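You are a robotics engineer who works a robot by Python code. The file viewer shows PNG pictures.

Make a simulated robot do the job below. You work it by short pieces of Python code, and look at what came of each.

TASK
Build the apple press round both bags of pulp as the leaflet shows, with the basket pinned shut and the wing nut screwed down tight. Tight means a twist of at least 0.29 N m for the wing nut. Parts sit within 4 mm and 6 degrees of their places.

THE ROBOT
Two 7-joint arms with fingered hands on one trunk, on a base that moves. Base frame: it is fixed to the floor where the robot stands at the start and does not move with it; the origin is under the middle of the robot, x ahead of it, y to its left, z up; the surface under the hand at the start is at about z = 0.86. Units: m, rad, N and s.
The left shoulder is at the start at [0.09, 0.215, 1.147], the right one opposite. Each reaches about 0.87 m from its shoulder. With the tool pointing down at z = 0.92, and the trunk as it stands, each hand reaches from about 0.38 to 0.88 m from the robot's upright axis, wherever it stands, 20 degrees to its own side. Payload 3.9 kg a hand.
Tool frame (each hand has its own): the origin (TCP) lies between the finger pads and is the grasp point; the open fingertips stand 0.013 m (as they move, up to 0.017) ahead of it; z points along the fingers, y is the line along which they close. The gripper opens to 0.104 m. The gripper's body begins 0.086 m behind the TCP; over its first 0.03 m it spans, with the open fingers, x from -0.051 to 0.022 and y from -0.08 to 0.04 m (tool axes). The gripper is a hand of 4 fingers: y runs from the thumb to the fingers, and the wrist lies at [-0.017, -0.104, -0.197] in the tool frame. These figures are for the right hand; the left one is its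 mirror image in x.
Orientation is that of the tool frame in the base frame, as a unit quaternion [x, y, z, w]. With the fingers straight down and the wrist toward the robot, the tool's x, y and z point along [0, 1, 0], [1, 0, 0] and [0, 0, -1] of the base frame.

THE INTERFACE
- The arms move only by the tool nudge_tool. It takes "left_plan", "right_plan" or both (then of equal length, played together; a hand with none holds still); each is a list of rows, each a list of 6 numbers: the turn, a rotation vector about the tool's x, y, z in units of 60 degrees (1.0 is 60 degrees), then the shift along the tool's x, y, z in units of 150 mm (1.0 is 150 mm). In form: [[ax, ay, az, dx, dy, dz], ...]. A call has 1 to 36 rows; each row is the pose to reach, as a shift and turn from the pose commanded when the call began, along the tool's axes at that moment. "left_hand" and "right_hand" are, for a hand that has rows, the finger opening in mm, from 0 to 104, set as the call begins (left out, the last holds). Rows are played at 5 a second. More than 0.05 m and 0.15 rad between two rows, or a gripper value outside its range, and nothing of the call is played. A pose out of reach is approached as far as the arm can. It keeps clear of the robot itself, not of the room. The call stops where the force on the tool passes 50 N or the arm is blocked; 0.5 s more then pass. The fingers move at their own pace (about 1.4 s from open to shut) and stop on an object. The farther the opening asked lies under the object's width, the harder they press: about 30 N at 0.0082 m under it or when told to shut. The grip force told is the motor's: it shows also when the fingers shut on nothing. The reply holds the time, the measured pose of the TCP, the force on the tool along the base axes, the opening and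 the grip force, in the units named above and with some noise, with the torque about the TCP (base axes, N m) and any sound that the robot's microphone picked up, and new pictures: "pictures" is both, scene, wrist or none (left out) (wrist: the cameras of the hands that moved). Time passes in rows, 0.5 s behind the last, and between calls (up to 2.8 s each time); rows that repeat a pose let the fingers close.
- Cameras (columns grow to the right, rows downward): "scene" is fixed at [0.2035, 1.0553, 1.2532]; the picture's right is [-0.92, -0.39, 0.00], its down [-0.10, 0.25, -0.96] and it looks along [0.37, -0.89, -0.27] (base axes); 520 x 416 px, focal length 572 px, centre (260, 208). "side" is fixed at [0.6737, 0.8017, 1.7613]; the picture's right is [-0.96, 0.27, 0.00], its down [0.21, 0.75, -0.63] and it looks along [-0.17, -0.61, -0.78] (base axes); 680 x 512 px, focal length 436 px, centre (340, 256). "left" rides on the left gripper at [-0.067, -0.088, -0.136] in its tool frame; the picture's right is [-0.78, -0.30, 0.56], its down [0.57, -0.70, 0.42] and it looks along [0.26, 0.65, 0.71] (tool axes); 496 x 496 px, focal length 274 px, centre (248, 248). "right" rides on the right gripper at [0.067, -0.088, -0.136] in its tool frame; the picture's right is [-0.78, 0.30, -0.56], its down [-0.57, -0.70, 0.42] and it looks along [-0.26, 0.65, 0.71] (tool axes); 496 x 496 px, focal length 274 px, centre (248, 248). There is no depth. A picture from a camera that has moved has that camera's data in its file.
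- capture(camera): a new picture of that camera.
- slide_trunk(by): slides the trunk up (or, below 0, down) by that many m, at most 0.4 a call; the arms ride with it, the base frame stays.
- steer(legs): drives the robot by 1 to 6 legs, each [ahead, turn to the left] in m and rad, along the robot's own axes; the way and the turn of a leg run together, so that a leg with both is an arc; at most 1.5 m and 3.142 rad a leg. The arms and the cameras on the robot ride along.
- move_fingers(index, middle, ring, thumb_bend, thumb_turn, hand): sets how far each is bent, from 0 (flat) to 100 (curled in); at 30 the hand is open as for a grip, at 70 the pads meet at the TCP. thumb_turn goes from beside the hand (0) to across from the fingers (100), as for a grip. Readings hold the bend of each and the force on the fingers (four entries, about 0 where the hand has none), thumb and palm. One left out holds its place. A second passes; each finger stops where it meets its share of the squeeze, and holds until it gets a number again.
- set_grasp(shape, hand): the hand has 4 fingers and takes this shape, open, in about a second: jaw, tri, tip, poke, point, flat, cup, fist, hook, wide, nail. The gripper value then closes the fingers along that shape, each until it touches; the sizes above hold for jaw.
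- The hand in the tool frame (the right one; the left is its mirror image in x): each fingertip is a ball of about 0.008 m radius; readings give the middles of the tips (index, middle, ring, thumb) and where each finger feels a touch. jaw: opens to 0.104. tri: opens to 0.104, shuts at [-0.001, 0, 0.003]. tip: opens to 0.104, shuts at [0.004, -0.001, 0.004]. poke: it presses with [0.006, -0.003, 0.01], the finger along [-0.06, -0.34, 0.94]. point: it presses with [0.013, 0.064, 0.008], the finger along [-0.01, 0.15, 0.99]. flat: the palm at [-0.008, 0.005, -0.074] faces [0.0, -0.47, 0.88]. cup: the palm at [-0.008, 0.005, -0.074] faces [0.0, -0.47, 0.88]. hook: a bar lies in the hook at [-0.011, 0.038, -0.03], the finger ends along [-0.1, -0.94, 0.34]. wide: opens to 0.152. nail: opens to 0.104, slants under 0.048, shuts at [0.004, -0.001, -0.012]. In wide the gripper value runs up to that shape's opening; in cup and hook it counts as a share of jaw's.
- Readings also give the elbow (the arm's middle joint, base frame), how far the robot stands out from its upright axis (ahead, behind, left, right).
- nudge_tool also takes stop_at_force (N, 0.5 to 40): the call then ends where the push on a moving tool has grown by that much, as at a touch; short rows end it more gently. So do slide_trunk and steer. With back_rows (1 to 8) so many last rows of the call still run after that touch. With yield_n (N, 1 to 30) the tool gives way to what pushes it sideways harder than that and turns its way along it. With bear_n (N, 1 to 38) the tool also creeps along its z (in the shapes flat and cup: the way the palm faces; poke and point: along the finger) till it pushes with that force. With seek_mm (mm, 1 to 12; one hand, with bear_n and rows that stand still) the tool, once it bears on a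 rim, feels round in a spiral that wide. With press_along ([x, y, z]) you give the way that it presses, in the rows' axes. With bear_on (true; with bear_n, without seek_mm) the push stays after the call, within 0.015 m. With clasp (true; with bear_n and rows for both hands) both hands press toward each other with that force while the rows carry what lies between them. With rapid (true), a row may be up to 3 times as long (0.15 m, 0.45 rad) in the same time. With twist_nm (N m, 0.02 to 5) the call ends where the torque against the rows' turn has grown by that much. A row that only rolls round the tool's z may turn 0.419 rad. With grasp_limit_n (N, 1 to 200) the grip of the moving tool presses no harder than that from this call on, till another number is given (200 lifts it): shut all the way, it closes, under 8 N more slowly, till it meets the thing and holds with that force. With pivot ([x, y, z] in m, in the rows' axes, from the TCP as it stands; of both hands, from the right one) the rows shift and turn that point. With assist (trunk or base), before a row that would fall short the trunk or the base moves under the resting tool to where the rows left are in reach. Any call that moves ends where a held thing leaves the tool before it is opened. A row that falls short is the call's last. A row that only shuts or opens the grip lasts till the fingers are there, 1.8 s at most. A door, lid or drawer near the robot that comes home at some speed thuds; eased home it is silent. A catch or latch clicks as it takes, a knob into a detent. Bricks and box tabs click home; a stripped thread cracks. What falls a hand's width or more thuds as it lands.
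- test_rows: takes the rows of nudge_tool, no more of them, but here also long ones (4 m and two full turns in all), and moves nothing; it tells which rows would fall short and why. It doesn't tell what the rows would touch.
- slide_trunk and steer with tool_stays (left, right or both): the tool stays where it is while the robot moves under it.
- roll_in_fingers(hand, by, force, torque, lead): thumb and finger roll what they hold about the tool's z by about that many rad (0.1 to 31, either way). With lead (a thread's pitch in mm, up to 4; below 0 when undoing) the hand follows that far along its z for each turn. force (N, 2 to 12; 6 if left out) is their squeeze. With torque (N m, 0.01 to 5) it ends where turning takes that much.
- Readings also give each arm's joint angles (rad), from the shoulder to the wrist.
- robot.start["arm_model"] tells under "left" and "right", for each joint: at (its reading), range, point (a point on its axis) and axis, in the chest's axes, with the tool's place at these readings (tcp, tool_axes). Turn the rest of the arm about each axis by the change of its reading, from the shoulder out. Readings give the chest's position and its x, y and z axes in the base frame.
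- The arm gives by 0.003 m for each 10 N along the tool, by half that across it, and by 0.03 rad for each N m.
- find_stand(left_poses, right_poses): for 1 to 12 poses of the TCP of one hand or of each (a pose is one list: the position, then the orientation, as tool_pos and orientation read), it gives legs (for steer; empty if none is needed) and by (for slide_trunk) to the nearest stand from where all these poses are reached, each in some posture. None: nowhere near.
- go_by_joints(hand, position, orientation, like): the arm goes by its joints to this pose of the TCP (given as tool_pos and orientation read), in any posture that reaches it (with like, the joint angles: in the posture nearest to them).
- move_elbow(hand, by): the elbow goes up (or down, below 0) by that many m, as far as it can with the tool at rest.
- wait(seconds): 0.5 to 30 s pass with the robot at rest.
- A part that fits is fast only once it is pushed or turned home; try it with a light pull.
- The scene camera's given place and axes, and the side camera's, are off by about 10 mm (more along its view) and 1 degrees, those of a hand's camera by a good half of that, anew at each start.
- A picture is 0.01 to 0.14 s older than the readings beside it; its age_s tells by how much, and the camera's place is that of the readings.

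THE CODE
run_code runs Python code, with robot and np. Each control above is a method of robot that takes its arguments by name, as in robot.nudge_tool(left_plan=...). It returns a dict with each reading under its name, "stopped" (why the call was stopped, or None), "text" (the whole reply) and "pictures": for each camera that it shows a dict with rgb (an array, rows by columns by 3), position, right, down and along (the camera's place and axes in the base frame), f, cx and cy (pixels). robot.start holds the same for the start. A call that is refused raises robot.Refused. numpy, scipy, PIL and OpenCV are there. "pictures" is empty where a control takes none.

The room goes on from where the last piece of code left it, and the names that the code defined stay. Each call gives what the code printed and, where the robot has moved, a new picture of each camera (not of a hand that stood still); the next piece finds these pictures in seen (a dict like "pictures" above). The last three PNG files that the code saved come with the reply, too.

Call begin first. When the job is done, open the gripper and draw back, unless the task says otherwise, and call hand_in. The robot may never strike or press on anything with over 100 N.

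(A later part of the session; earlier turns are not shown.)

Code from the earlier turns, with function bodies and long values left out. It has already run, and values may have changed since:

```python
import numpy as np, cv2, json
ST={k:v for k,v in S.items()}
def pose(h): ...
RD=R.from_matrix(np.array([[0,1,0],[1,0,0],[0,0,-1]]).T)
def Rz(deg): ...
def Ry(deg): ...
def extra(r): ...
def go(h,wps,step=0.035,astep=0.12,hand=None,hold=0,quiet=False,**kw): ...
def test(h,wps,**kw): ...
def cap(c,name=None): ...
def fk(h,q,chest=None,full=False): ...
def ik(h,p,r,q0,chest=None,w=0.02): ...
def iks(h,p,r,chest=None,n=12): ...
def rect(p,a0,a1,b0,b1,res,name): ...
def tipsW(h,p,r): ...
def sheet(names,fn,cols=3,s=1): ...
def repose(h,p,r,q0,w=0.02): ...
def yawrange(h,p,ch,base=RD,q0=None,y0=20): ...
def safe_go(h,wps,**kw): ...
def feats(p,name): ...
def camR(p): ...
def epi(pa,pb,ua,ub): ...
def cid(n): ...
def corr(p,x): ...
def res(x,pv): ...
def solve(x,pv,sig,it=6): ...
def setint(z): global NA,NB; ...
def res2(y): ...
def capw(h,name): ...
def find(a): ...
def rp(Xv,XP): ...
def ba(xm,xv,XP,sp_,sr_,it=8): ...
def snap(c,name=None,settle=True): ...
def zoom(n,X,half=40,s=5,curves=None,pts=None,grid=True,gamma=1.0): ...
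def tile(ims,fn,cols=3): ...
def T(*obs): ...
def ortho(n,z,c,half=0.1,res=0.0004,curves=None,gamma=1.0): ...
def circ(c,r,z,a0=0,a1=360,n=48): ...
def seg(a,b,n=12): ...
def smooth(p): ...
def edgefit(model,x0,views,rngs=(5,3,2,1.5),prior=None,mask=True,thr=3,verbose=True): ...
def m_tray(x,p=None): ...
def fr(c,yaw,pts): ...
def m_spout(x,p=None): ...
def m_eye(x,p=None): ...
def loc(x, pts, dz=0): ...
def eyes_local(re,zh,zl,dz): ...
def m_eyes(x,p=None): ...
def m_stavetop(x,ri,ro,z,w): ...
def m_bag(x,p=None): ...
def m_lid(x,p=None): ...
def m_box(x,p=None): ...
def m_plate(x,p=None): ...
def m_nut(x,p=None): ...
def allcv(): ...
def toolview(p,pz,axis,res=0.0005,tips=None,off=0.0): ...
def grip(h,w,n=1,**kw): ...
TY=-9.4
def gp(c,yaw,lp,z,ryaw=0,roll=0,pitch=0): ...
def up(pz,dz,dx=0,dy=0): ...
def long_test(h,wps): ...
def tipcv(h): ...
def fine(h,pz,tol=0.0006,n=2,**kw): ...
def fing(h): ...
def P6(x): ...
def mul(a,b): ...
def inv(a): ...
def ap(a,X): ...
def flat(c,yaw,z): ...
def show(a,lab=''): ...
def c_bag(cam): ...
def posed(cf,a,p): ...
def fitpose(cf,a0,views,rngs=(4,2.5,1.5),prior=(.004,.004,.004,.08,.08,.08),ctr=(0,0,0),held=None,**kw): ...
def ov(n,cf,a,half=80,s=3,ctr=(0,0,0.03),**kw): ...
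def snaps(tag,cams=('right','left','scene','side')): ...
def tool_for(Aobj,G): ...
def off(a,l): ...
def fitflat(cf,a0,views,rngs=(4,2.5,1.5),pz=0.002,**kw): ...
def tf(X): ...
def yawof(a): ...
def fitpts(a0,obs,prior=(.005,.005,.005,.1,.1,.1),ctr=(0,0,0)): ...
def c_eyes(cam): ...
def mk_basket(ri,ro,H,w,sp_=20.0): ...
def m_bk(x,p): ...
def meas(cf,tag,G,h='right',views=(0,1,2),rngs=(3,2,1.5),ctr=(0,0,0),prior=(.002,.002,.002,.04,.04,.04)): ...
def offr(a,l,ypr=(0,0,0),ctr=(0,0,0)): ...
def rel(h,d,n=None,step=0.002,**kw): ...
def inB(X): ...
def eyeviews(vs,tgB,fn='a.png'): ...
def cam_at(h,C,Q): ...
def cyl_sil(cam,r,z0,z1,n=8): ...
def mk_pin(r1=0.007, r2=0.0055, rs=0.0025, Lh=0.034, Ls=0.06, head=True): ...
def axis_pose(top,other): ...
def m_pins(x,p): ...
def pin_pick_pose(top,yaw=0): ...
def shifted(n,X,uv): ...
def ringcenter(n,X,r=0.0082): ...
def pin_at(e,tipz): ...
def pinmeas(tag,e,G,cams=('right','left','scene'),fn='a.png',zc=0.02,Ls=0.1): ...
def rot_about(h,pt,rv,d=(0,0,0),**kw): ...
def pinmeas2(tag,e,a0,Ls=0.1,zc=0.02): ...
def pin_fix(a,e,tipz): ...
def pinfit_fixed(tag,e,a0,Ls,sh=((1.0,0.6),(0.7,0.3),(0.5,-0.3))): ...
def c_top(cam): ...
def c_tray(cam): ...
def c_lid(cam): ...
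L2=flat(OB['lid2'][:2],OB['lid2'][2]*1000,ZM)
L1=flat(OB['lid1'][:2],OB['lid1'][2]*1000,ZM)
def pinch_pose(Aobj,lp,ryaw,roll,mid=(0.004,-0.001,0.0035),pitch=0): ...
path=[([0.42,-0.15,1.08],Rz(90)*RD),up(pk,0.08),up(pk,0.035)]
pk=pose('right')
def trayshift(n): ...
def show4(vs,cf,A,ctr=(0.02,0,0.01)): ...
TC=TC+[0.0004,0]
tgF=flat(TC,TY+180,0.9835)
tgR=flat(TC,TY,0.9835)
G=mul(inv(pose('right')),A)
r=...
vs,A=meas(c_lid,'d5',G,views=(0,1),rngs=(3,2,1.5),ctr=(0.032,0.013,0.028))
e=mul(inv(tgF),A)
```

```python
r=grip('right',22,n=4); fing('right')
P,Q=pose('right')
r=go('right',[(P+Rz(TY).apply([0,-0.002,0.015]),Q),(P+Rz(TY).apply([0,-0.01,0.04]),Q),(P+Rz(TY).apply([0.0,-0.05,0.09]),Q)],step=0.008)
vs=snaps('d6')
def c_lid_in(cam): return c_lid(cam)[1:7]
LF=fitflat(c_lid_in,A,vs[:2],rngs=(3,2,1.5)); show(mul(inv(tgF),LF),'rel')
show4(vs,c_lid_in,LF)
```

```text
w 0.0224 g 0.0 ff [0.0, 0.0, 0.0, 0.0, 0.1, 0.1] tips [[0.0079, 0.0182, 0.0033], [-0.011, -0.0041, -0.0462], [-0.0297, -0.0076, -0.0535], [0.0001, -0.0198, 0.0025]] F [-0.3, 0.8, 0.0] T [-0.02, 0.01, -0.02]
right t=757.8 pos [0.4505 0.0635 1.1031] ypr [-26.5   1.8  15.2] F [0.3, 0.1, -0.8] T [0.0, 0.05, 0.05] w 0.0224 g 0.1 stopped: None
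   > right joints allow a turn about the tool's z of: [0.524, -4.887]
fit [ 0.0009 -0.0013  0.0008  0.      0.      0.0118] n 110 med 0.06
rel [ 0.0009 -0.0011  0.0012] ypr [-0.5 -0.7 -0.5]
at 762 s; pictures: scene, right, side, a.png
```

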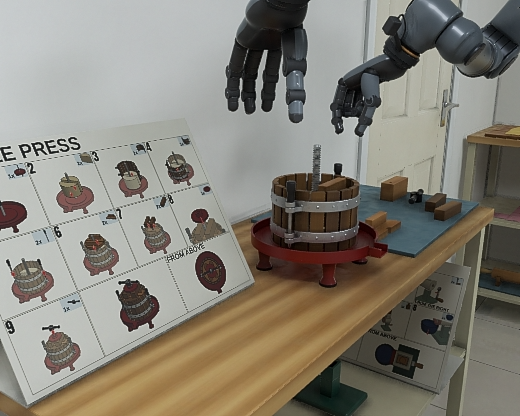

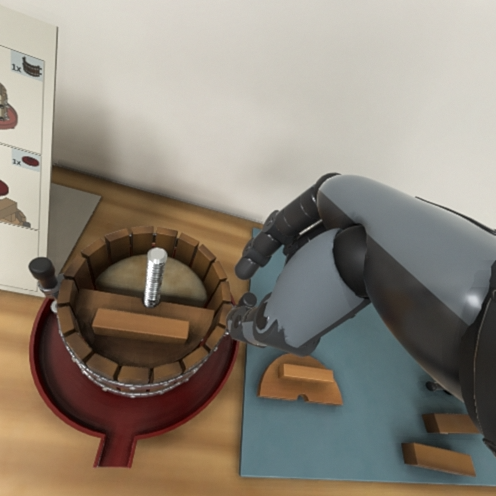

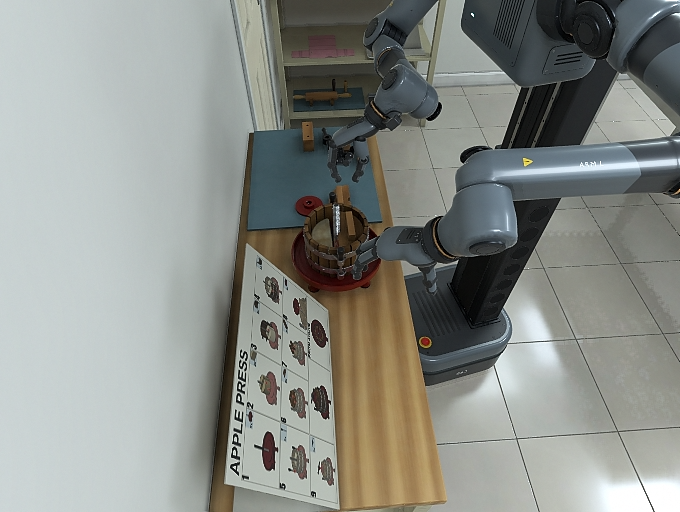

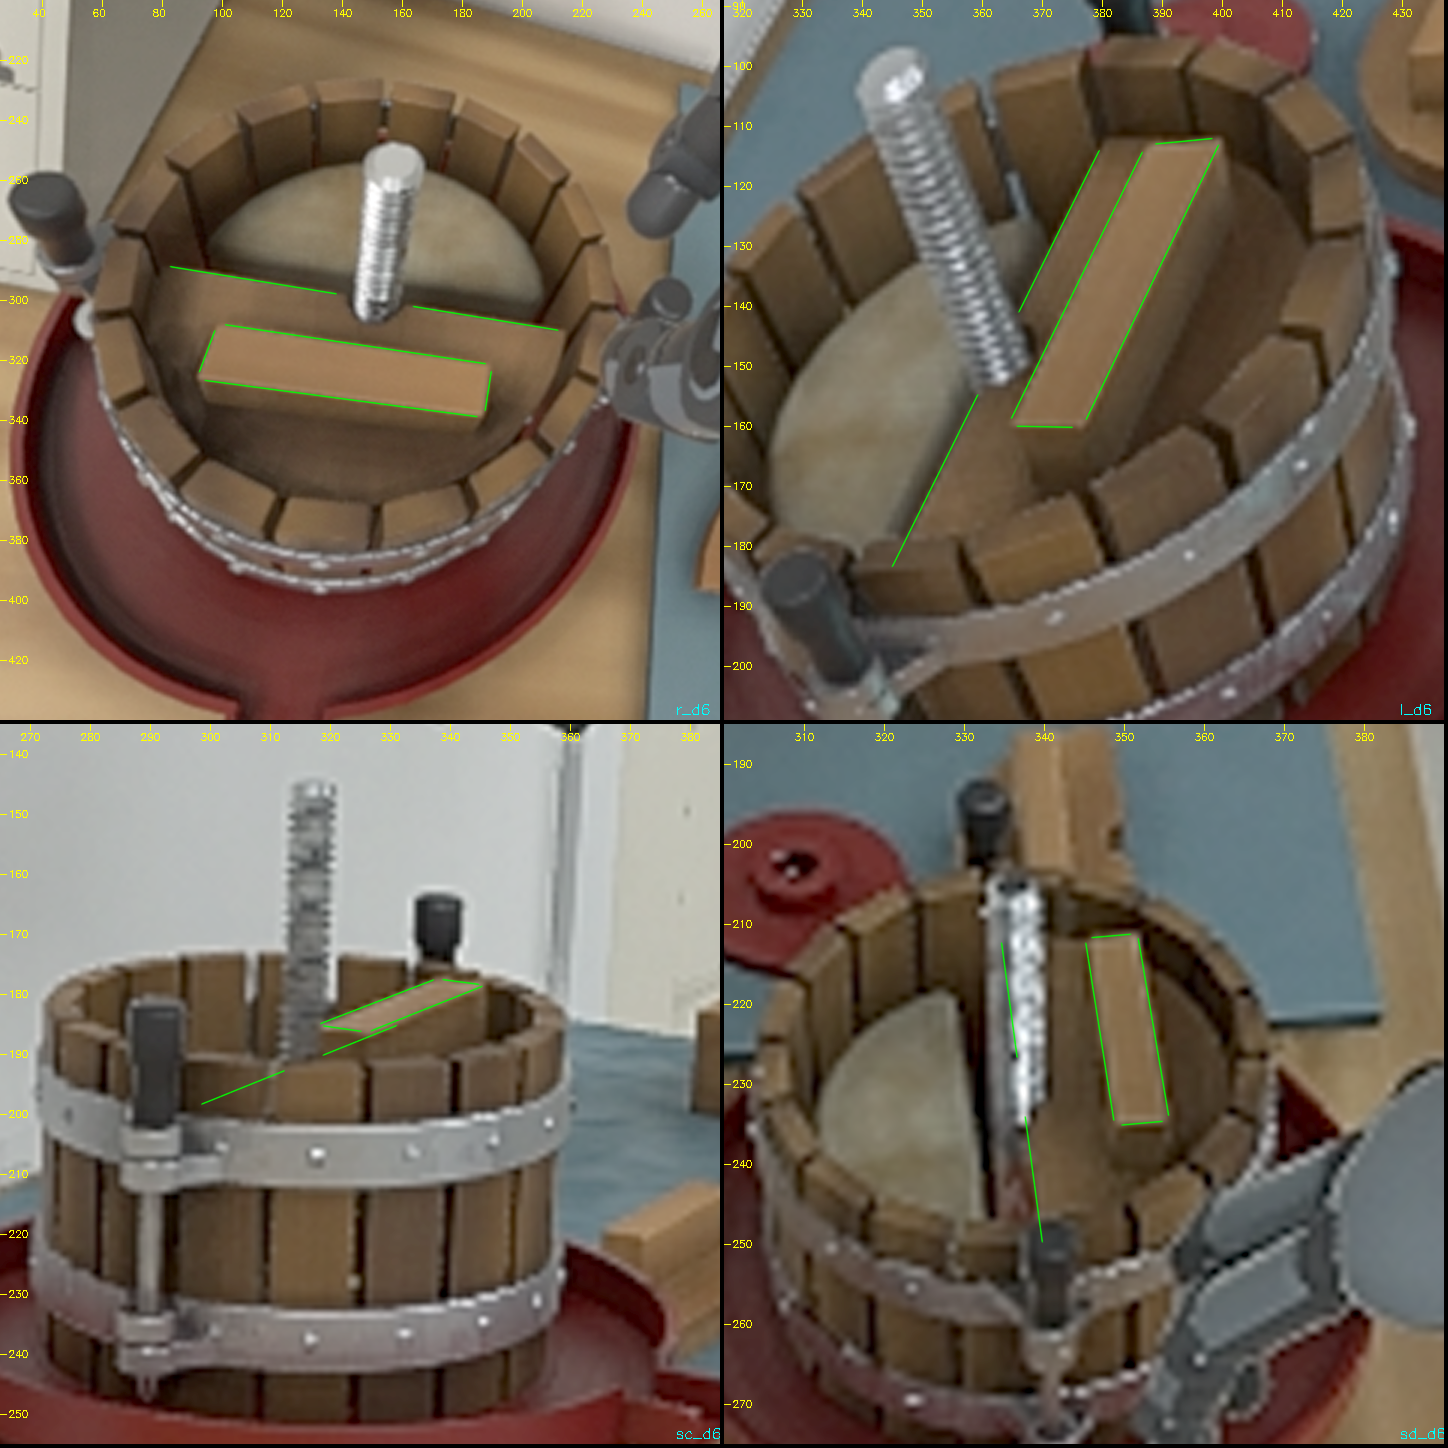

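```python
def lidpick(Aobj): return pinch_pose(Aobj,[0.0322,-0.017,0.0288],0,12,pitch=-5)
pk=lidpick(L1); pl=mul(tgR,mul(inv(L1),pk))
print('spindle in tool',ap(inv(pl),np.array([[*TC,z] for z in (1.01,1.03,1.05,1.079)])))
path=[([0.43,-0.08,1.08],pk[1]),up(pk,0.08),up(pk,0.035)]
long_test('right',path+[pk,up(pk,0.17),up(pl,0.06,0.02,-0.05),pl])
r=safe_go('right',path,hand=38)
vs=snaps('d7',('right',))
A=fitflat(c_lid,L1,vs,rngs=(3,2,1.5),pz=3e-4); show(mul(inv(L1),A),'rel')
pk=lidpick(A)
r=go('right',[up(pk,0.02),pk],step=0.005,stop_at_force=3.5); print(pose('right')[0]-pk[0])
G=mul(inv(pose('right')),A); pk=pose('right')
r=grip('right',0,n=8,grasp_limit_n=18); fing('right'); print(r.get('right_touch'))
r=go('right',[up(pk,0.02)],step=0.005); fing('right')
vs,A=meas(c_lid,'d8',G,views=(0,),rngs=(6,4,2,1.5),ctr=(0.032,-0.017,0.028),prior=(.001,.001,.001,.15,.15,.15)); show(A)
tile([ov(vs[0],c_lid,A,120,3,ctr=(0.02,0,.01))],'a.png',1)
```

```text
spindle in tool [[ 0.0118 -0.0365  0.0065]
 [ 0.0162 -0.0359 -0.013 ]
 [ 0.0207 -0.0352 -0.0325]
 [ 0.0271 -0.0343 -0.0608]]
9 every row is in reach
right t=767.4 pos [ 0.4187 -0.1109  0.935 ] ypr [-25.8  -1.8  12.8] F [-0.3, 1.0, 0.6] T [0.0, 0.0, 0.0] w 0.0353 g 0.0 stopped: None
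   > right joints allow a turn about the tool's z of: [2.094, -6.283]
fit [ 0.0013 -0.0005 -0.0016 -0.     -0.     -0.0044] n 68 med 0.06
rel [ 0.0013 -0.0005 -0.0016] ypr [-0.3 -0.  -0. ]
right t=771.8 pos [ 0.4209 -0.1116  0.8992] ypr [-25.8  -1.8  12.8] F [0.0, -0.1, 0.0] T [-0.03, 0.0, 0.01] w 0.0353 g 0.0 stopped: None
   > right joints allow a turn about the tool's z of: [2.094, -1.047]
[-0.0005 -0.0002  0.0004]
  w 0.0099 g 17.9 ff [16.9, 0.0, 0.0, 0.0, 17.0, 0.0] tips [[0.0079, 0.0098, 0.0037], [-0.011, -0.0027, -0.0581], [-0.0303, -0.0049, -0.0644], [-0.0032, -0.0136, 0.0025]] F [-0.7, 0.2, -1.1] T [-0.04, -0.01, 0.0]
[[0.0062, 0.0059, 0.0041], None, None, [0.0007, -0.0091, 0.0031]]
right t=777.0 pos [ 0.4218 -0.1123  0.9196] ypr [-25.7  -2.   12.7] F [0.7, -0.4, -0.6] T [0.01, -0.01, -0.03] w 0.0098 g 18.0 stopped: None
   > right joints allow a turn about the tool's z of: [2.094, -1.047]
  w 0.0098 g 18.0 ff [18.2, 0.0, 0.1, 0.0, 18.1, 0.1] tips [[0.0079, 0.0098, 0.0037], [-0.011, -0.0027, -0.0581], [-0.0304, -0.0039, -0.0641], [-0.0015, -0.0139, 0.0015]] F [0.7, -0.4, -0.6] T [0.01, -0.01, -0.03]
fit [-0.0001  0.0018  0.0014 -0.0232 -0.0298  0.0796] n 65 med 0.16
 [ 0.394  -0.0865  0.8881] ypr [-6.5 -1.8 -1.6]
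at 781 s; pictures: scene, right, side, a.png
```

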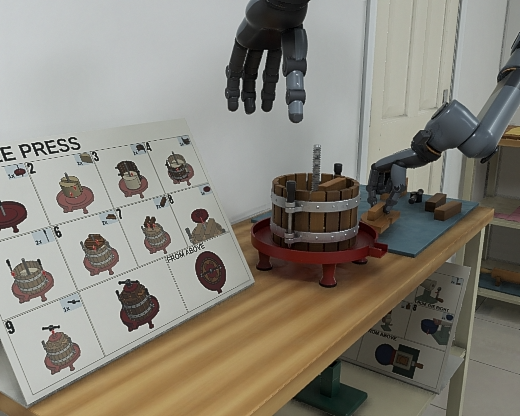

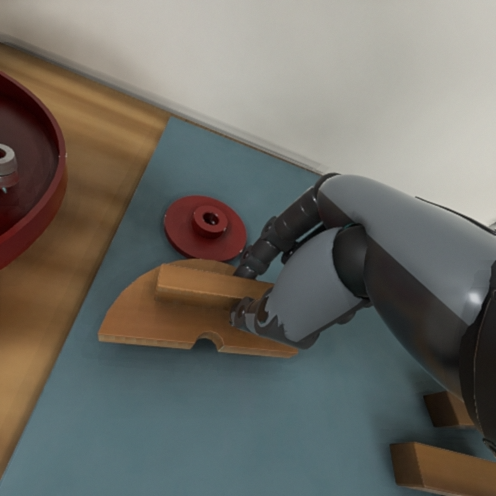

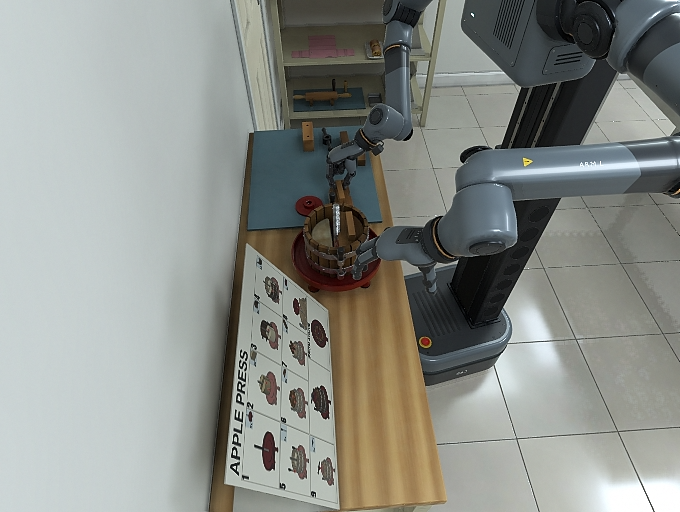

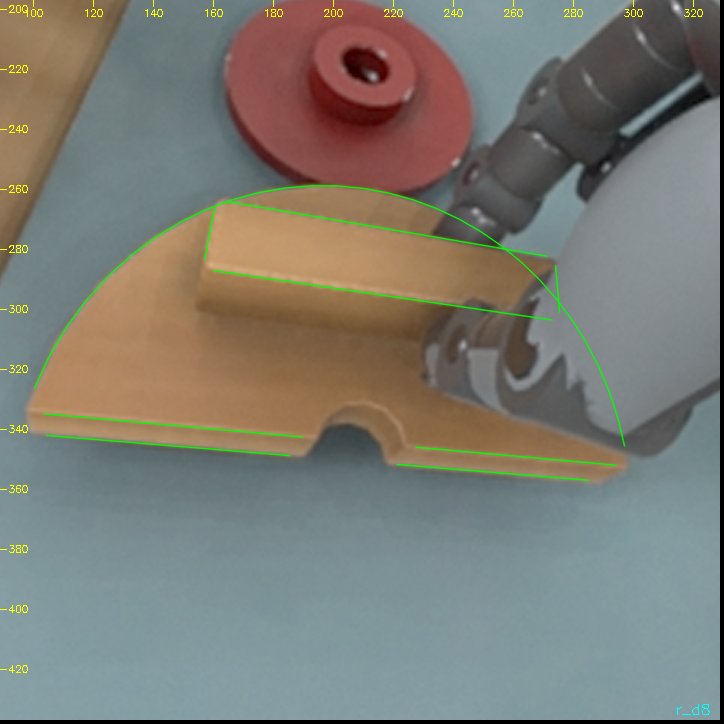

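```python
G=mul(inv(pose('right')),A)
tgR=flat(TC,TY-0.4,0.9838)
r=go('right',[up(pk,0.17)],step=0.015,quiet=True)
r=safe_go('right',[tool_for(off(tgR,[0.035,-0.1,0.065]),G),tool_for(off(tgR,[0.025,-0.01,0.06]),G),tool_for(off(tgR,[0.012,-0.004,0.046]),G)],step=0.012,stop_at_force=4); fing('right')
vs,A=meas(c_lid,'d9',G,views=(0,1,2),rngs=(4,2,1.5),ctr=(0.032,-0.017,0.028),prior=(.002,.002,.002,.1,.1,.1)); show(mul(inv(tgR),A),'rel'); print(trayshift(vs[0]),trayshift(vs[1]))
G=mul(inv(pose('right')),A)
print('spindle in tool',ap(inv(tool_for(tgR,G)),np.array([[*TC,z] for z in (1.01,1.03,1.05,1.079)])))
show4(vs,c_lid,A)
```

```text
right t=797.5 pos [0.5306 0.0874 1.062 ] ypr [-29.4   0.1  13.9] F [-0.5, 0.7, -0.9] T [-0.02, -0.02, 0.02] w 0.0088 g 17.8 stopped: None
   > right joints allow a turn about the tool's z of: [1.047, -4.712]
  w 0.0088 g 17.8 ff [17.6, 0.0, 0.0, 0.0, 17.4, 0.0] tips [[0.0081, 0.01, 0.0041], [-0.011, -0.0027, -0.0581], [-0.0304, -0.0039, -0.0641], [-0.0008, -0.0135, 0.0035]] F [-0.5, 0.7, -0.9] T [-0.02, -0.02, 0.02]
fit [ 0.0001 -0.002  -0.0004 -0.0081 -0.0025 -0.0409] n 281 med 0.3
rel [ 0.0137 -0.006   0.0472] ypr [-2.7 -0.2 -0.3]
[ 0.0007 -0.0005] [-0.0001  0.0001]
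spindle in tool [[ 0.0104 -0.0361  0.0075]
 [ 0.0152 -0.0363 -0.0119]
 [ 0.02   -0.0365 -0.0313]
 [ 0.027  -0.0367 -0.0595]]
at 802 s; pictures: scene, right, side, a.png
```

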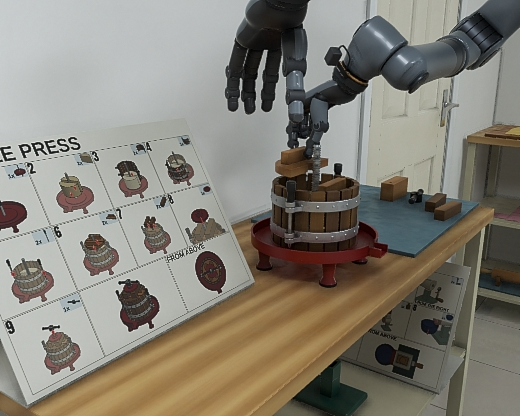

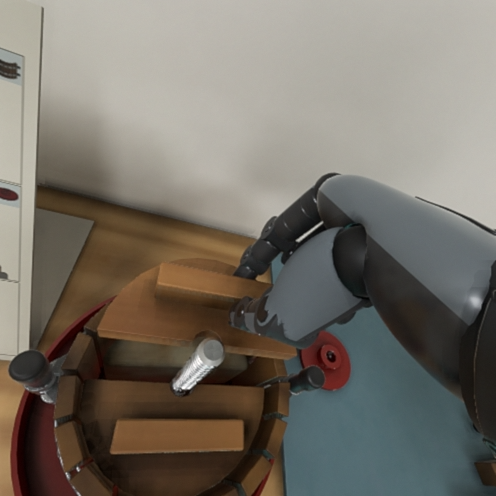

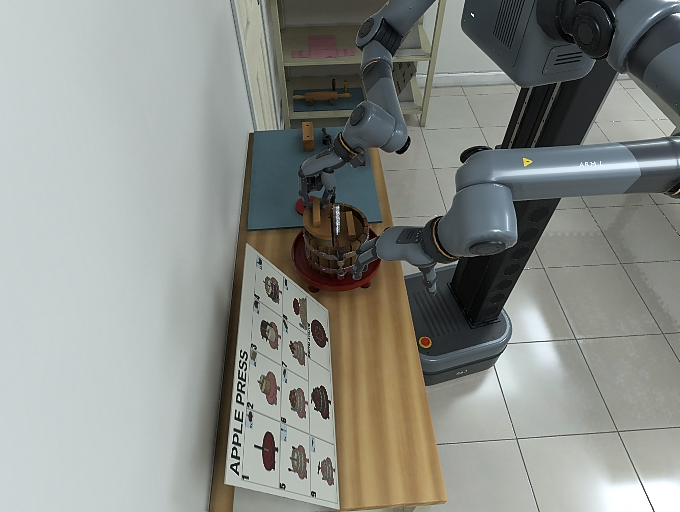

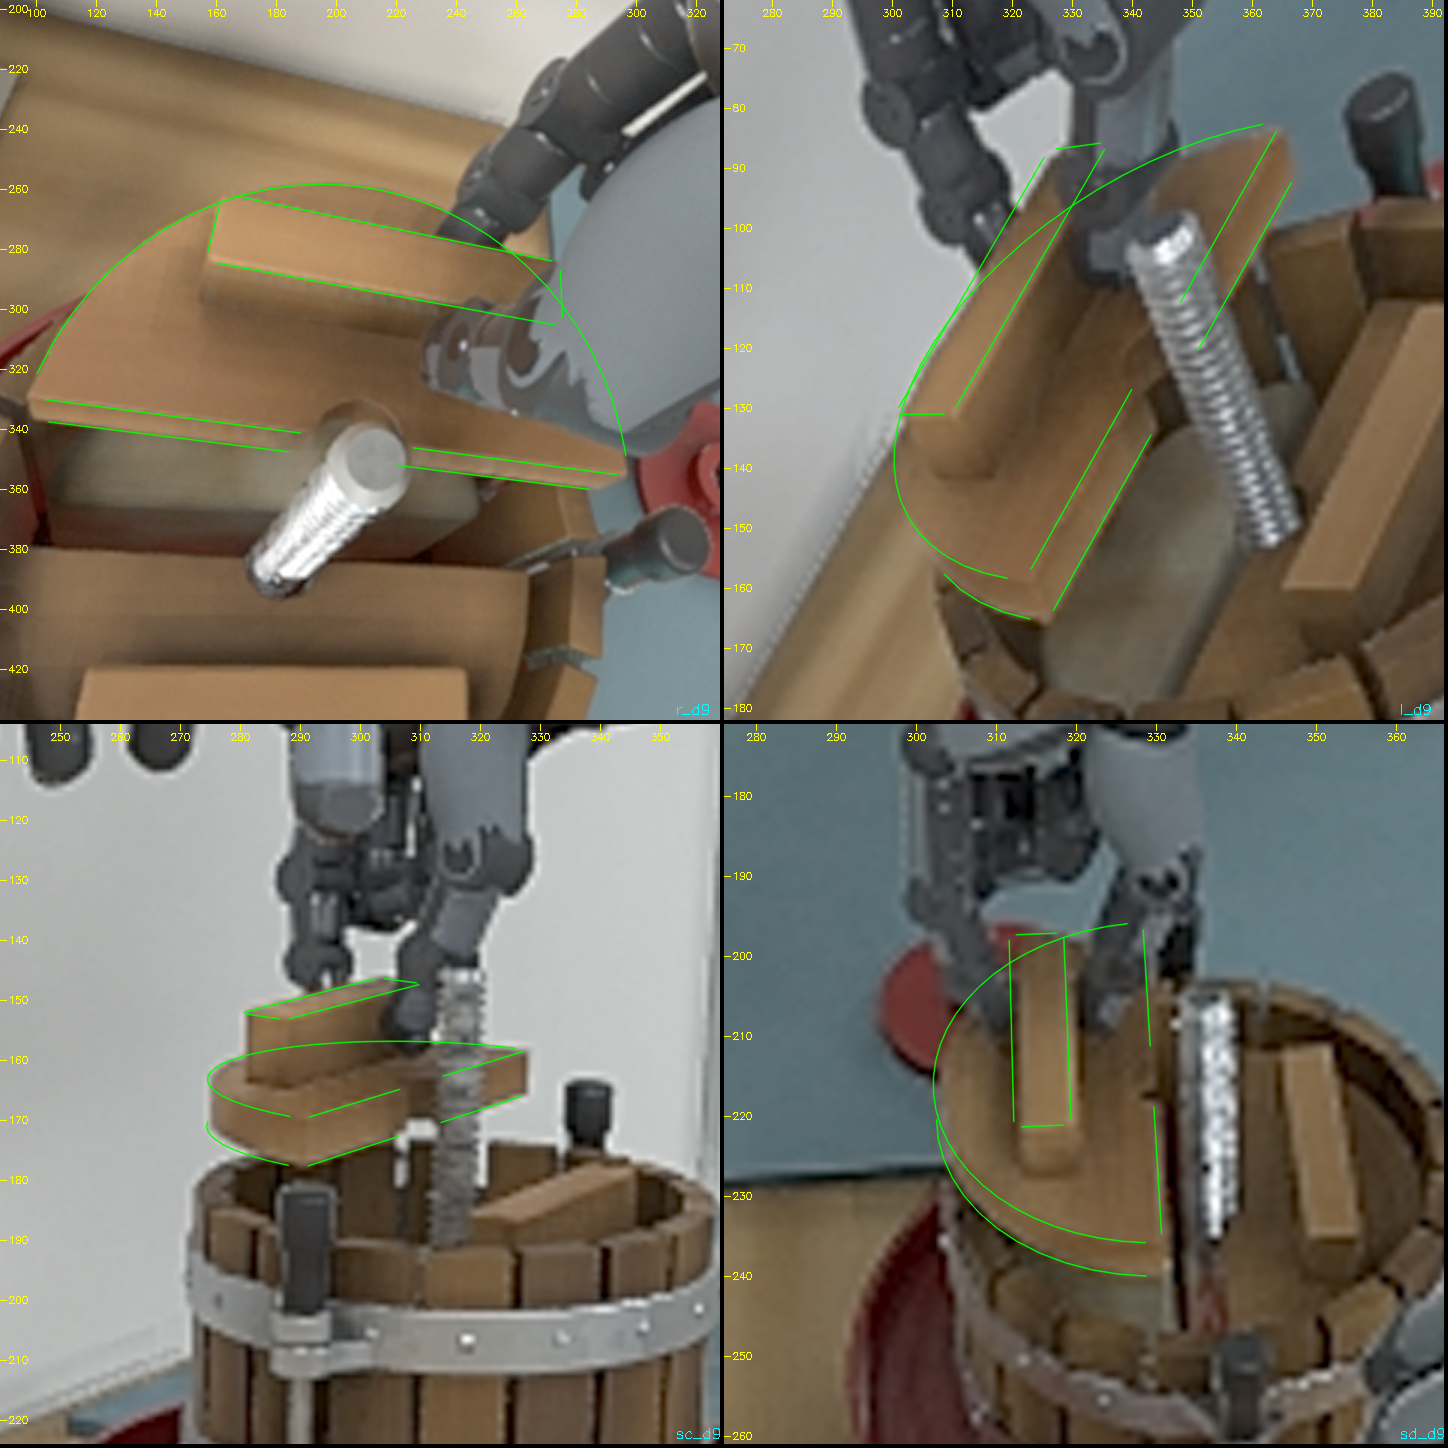

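```python
def tR(l): return tool_for(offr(tgR,l,(0,0,1.5),(0.03,0,0)),G)
r=go('right',[tR([0.006,0,0.042]),tR([0.001,0.0,0.038])],step=0.002,stop_at_force=3.5)
vs,A=meas(c_lid,'d10',G,views=(0,1,2),rngs=(3,2,1.5),ctr=(0.032,-0.017,0.028)); show(mul(inv(tgR),A),'rel')
G=mul(inv(pose('right')),A)
r=go('right',[tR([0.001,0.0,0.035]),tR([0.001,0.0,0.019])],step=0.0015,stop_at_force=3.5); fing('right')
vs,A=meas(c_lid_in,'d11',G,views=(0,1),rngs=(3,2,1.5),ctr=(0.032,-0.017,0.028),prior=(.001,.001,.001,.01,.01,.02)); show(mul(inv(tgR),A),'rel'); print(ST['right_mean force'],ST.get('right_touch'))
show4(vs,c_lid_in,A)
```

```text
right t=806.1 pos [0.5211 0.0957 1.0505] ypr [-26.5   0.8  15.3] F [-0.4, -0.2, -0.8] T [0.04, 0.01, 0.01] w 0.0088 g 18.1 stopped: None
   > right joints allow a turn about the tool's z of: [1.047, -4.887]
fit [-0.0004 -0.0003  0.0017  0.0038  0.0049 -0.0004] n 279 med 0.26
rel [0.001  0.0002 0.0385] ypr [0.2 0.2 1.7]
right t=814.0 pos [0.5204 0.0966 1.0312] ypr [-26.5   0.8  15.3] F [-0.5, 0.5, -1.0] T [-0.05, 0.01, -0.03] w 0.0084 g 18.0 stopped: None
   > right joints allow a turn about the tool's z of: [1.047, -3.665]
  w 0.0084 g 18.0 ff [16.8, 0.0, 0.1, 0.0, 16.8, 0.0] tips [[0.0082, 0.0108, 0.0046], [-0.011, -0.0027, -0.0581], [-0.0304, -0.0039, -0.0641], [-0.0008, -0.0135, 0.0035]] F [-0.5, 0.5, -1.0] T [-0.05, 0.01, -0.03]
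fit [ 0.0007 -0.0014 -0.0016 -0.0086  0.0018  0.0041] n 86 med 0.22
rel [ 0.0007 -0.0008  0.0174] ypr [0.4 0.3 1.2]
[-0.02, -0.22, -0.82] [[0.0055, 0.0055, 0.0028], None, None, [0.0004, -0.0083, 0.0034]]
at 818 s; pictures: scene, right, side, a.png
```

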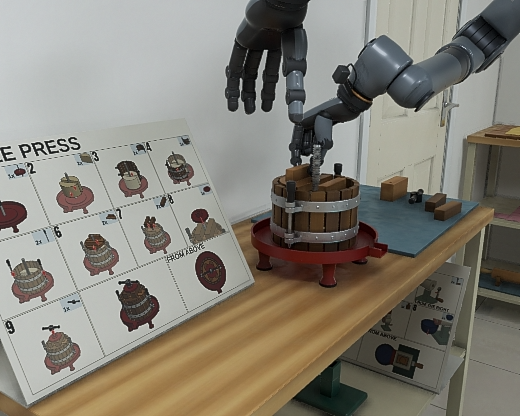

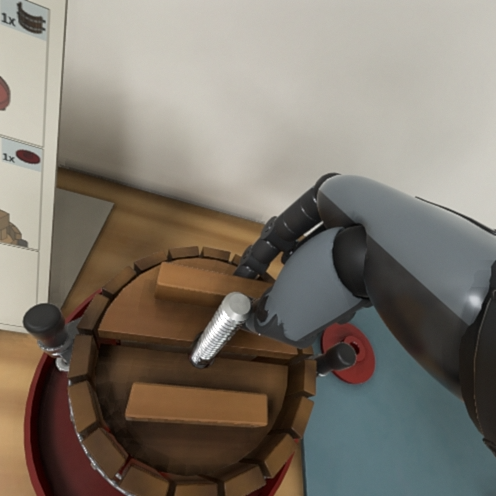

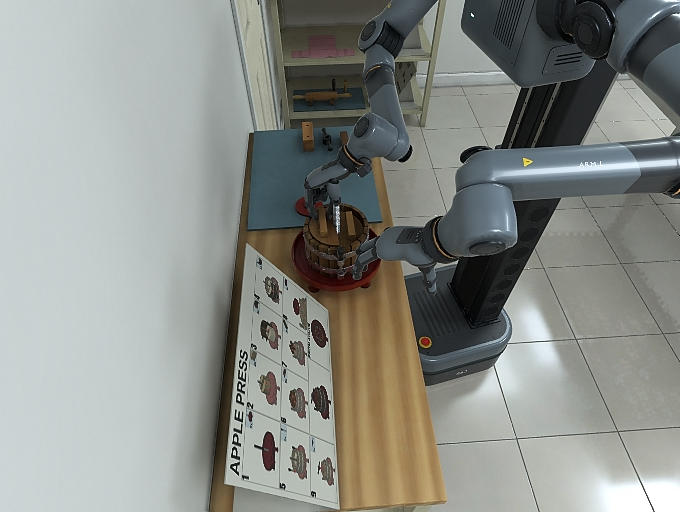

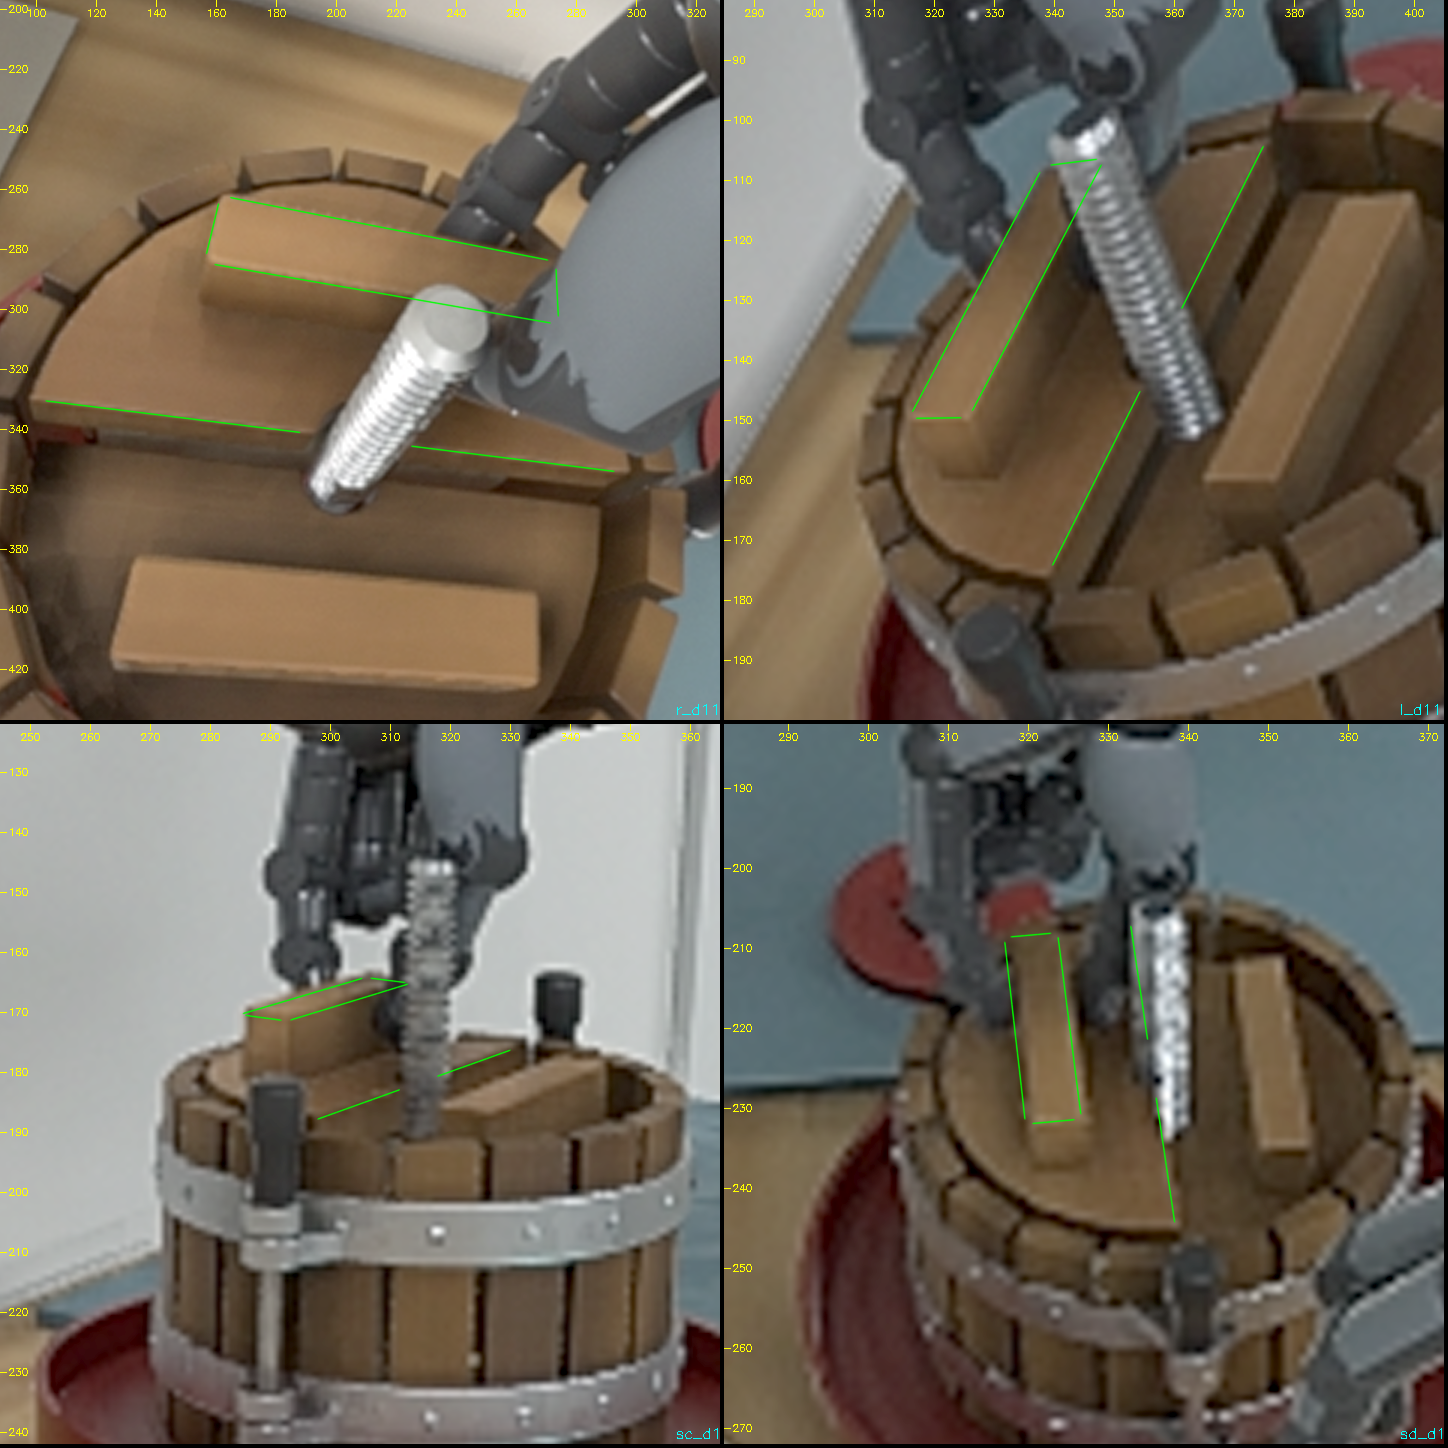

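```python
import inspect
print(pose('right')[0], fing('right'))
```

```text
  w 0.0084 g 18.1 ff [16.7, 0.0, 0.1, 0.0, 16.7, 0.1] tips [[0.0082, 0.0108, 0.0046], [-0.011, -0.0027, -0.0581], [-0.0304, -0.0039, -0.0641], [-0.0008, -0.0135, 0.0035]] F [0.3, 1.1, -0.7] T [-0.04, 0.0, -0.01]
[0.5204 0.0967 1.0311] None
at 818 s; pictures: none, as the robot has not moved
```

```python
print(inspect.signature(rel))
r=rel('right',[0,0,-0.021],step=0.0015,stop_at_force=3.5)
fing('right')
vs,A=meas(c_lid_in,'m1',G)
show(A)
show4(vs,c_lid_in,A)
```

```text
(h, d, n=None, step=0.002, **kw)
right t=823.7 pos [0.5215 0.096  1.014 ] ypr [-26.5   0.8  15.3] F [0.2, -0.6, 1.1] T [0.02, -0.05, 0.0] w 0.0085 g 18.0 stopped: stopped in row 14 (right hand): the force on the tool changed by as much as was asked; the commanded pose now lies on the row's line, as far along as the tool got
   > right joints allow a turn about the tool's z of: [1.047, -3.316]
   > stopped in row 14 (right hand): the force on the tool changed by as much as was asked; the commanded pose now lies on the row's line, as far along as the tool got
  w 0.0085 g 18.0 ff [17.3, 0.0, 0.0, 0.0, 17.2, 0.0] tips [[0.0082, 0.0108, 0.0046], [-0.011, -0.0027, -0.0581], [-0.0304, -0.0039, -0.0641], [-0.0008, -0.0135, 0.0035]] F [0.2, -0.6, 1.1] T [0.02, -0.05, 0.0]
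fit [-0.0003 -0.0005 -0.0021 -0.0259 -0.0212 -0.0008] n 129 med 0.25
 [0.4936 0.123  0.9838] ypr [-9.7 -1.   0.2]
at 828 s; pictures: scene, right, side, a.png
```

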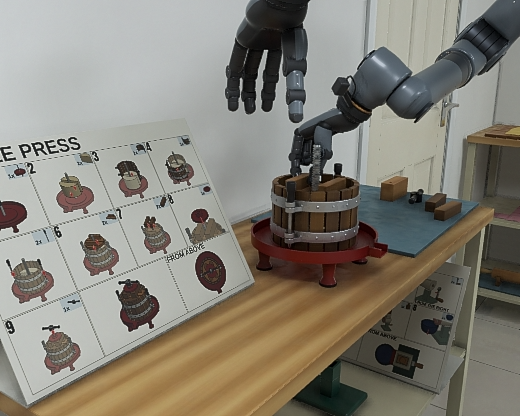

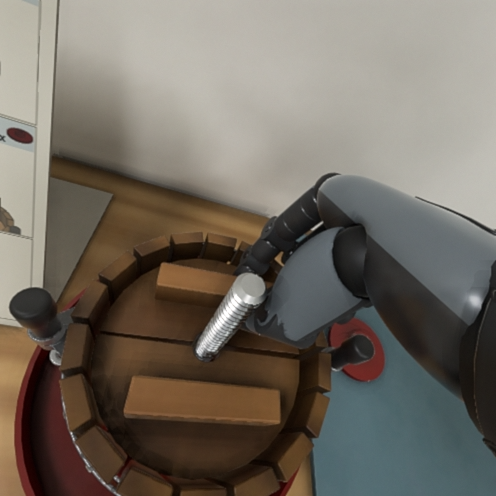

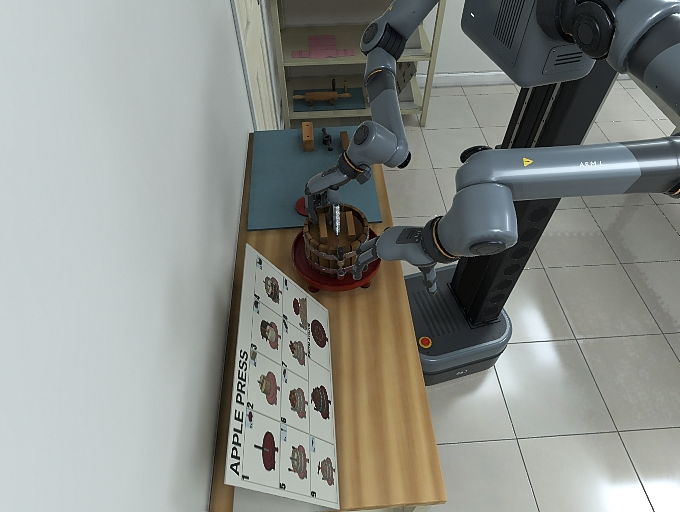

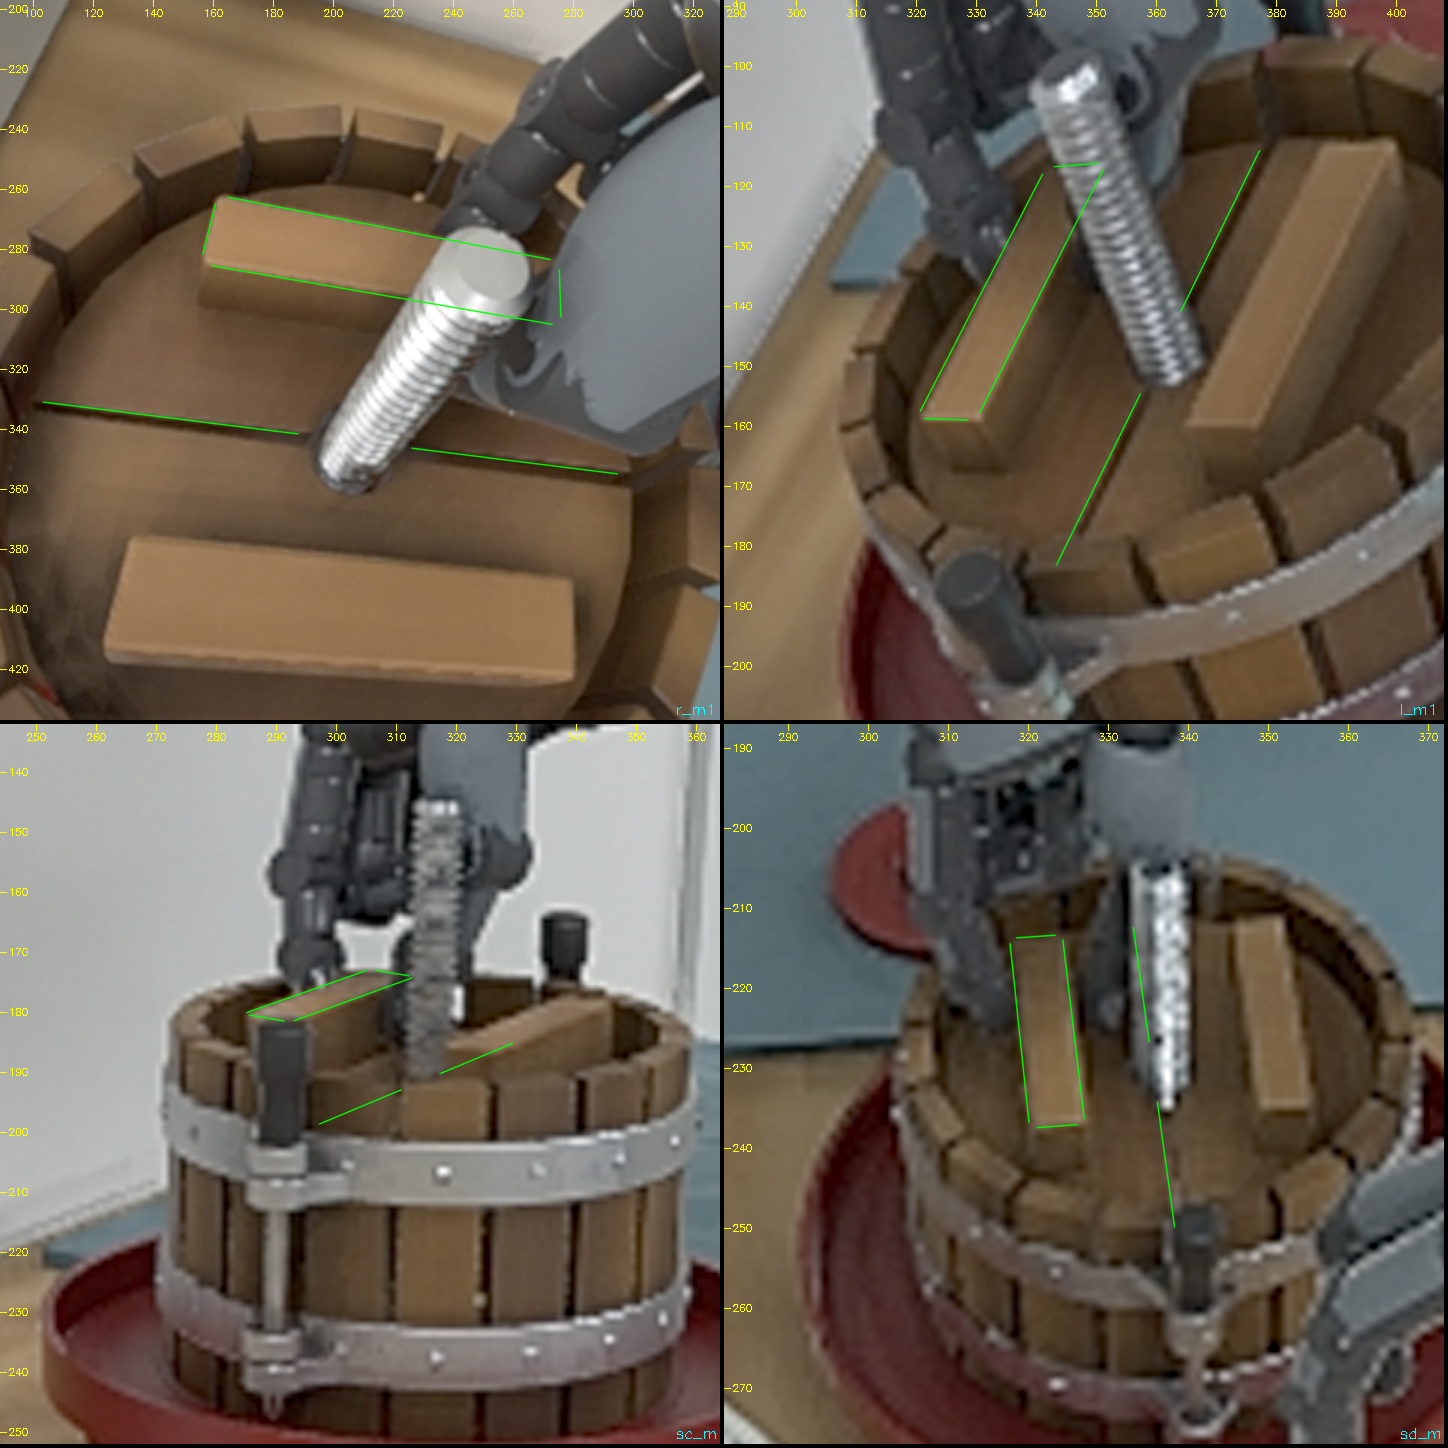

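```python
grip('right',22,n=4); fing('right')
P,Q=pose('right')
Ty=Rz(TY)
r=go('right',[(P+Ty.apply([0,-.002,.015]),Q),(P+Ty.apply([0,-.01,.04]),Q),(P+Ty.apply([0,-.05,.09]),Q)],step=0.006,stop_at_force=5)
vs=snaps('m2')
LR=fitflat(c_lid_in,flat(TC,TY,0.9835),vs[:3]); show(LR)
LF2=fitflat(c_lid_in,LF,vs[:3]); show(LF2)
show4(vs,c_lid_in,LR)
```

```text
w 0.0204 g 0.2 ff [0.5, 0.1, 0.0, 0.1, 0.1, 0.0] tips [[0.0079, 0.0175, 0.0047], [-0.0107, -0.0038, -0.0458], [-0.0301, -0.0079, -0.0542], [0.001, -0.0197, 0.0022]] F [-0.7, 0.1, 0.5] T [0.0, 0.01, -0.02]
right t=836.7 pos [0.511  0.0464 1.1024] ypr [-26.4   0.9  15.6] F [-0.4, 0.0, -0.2] T [-0.01, 0.03, 0.0] w 0.0227 g 0.0 stopped: None
   > right joints allow a turn about the tool's z of: [1.047, -5.061]
fit [ 0.0015 -0.0004  0.0002  0.     -0.      0.01  ] n 148 med 0.33
 [0.494  0.1225 0.9837] ypr [-8.8 -0.   0. ]
fit [-0.0016  0.0008 -0.0014  0.      0.     -0.0031] n 151 med 0.4
 [0.4933 0.1234 0.9832] ypr [169.9  -0.7  -0.5]
at 841 s; pictures: scene, right, side, a.png
```

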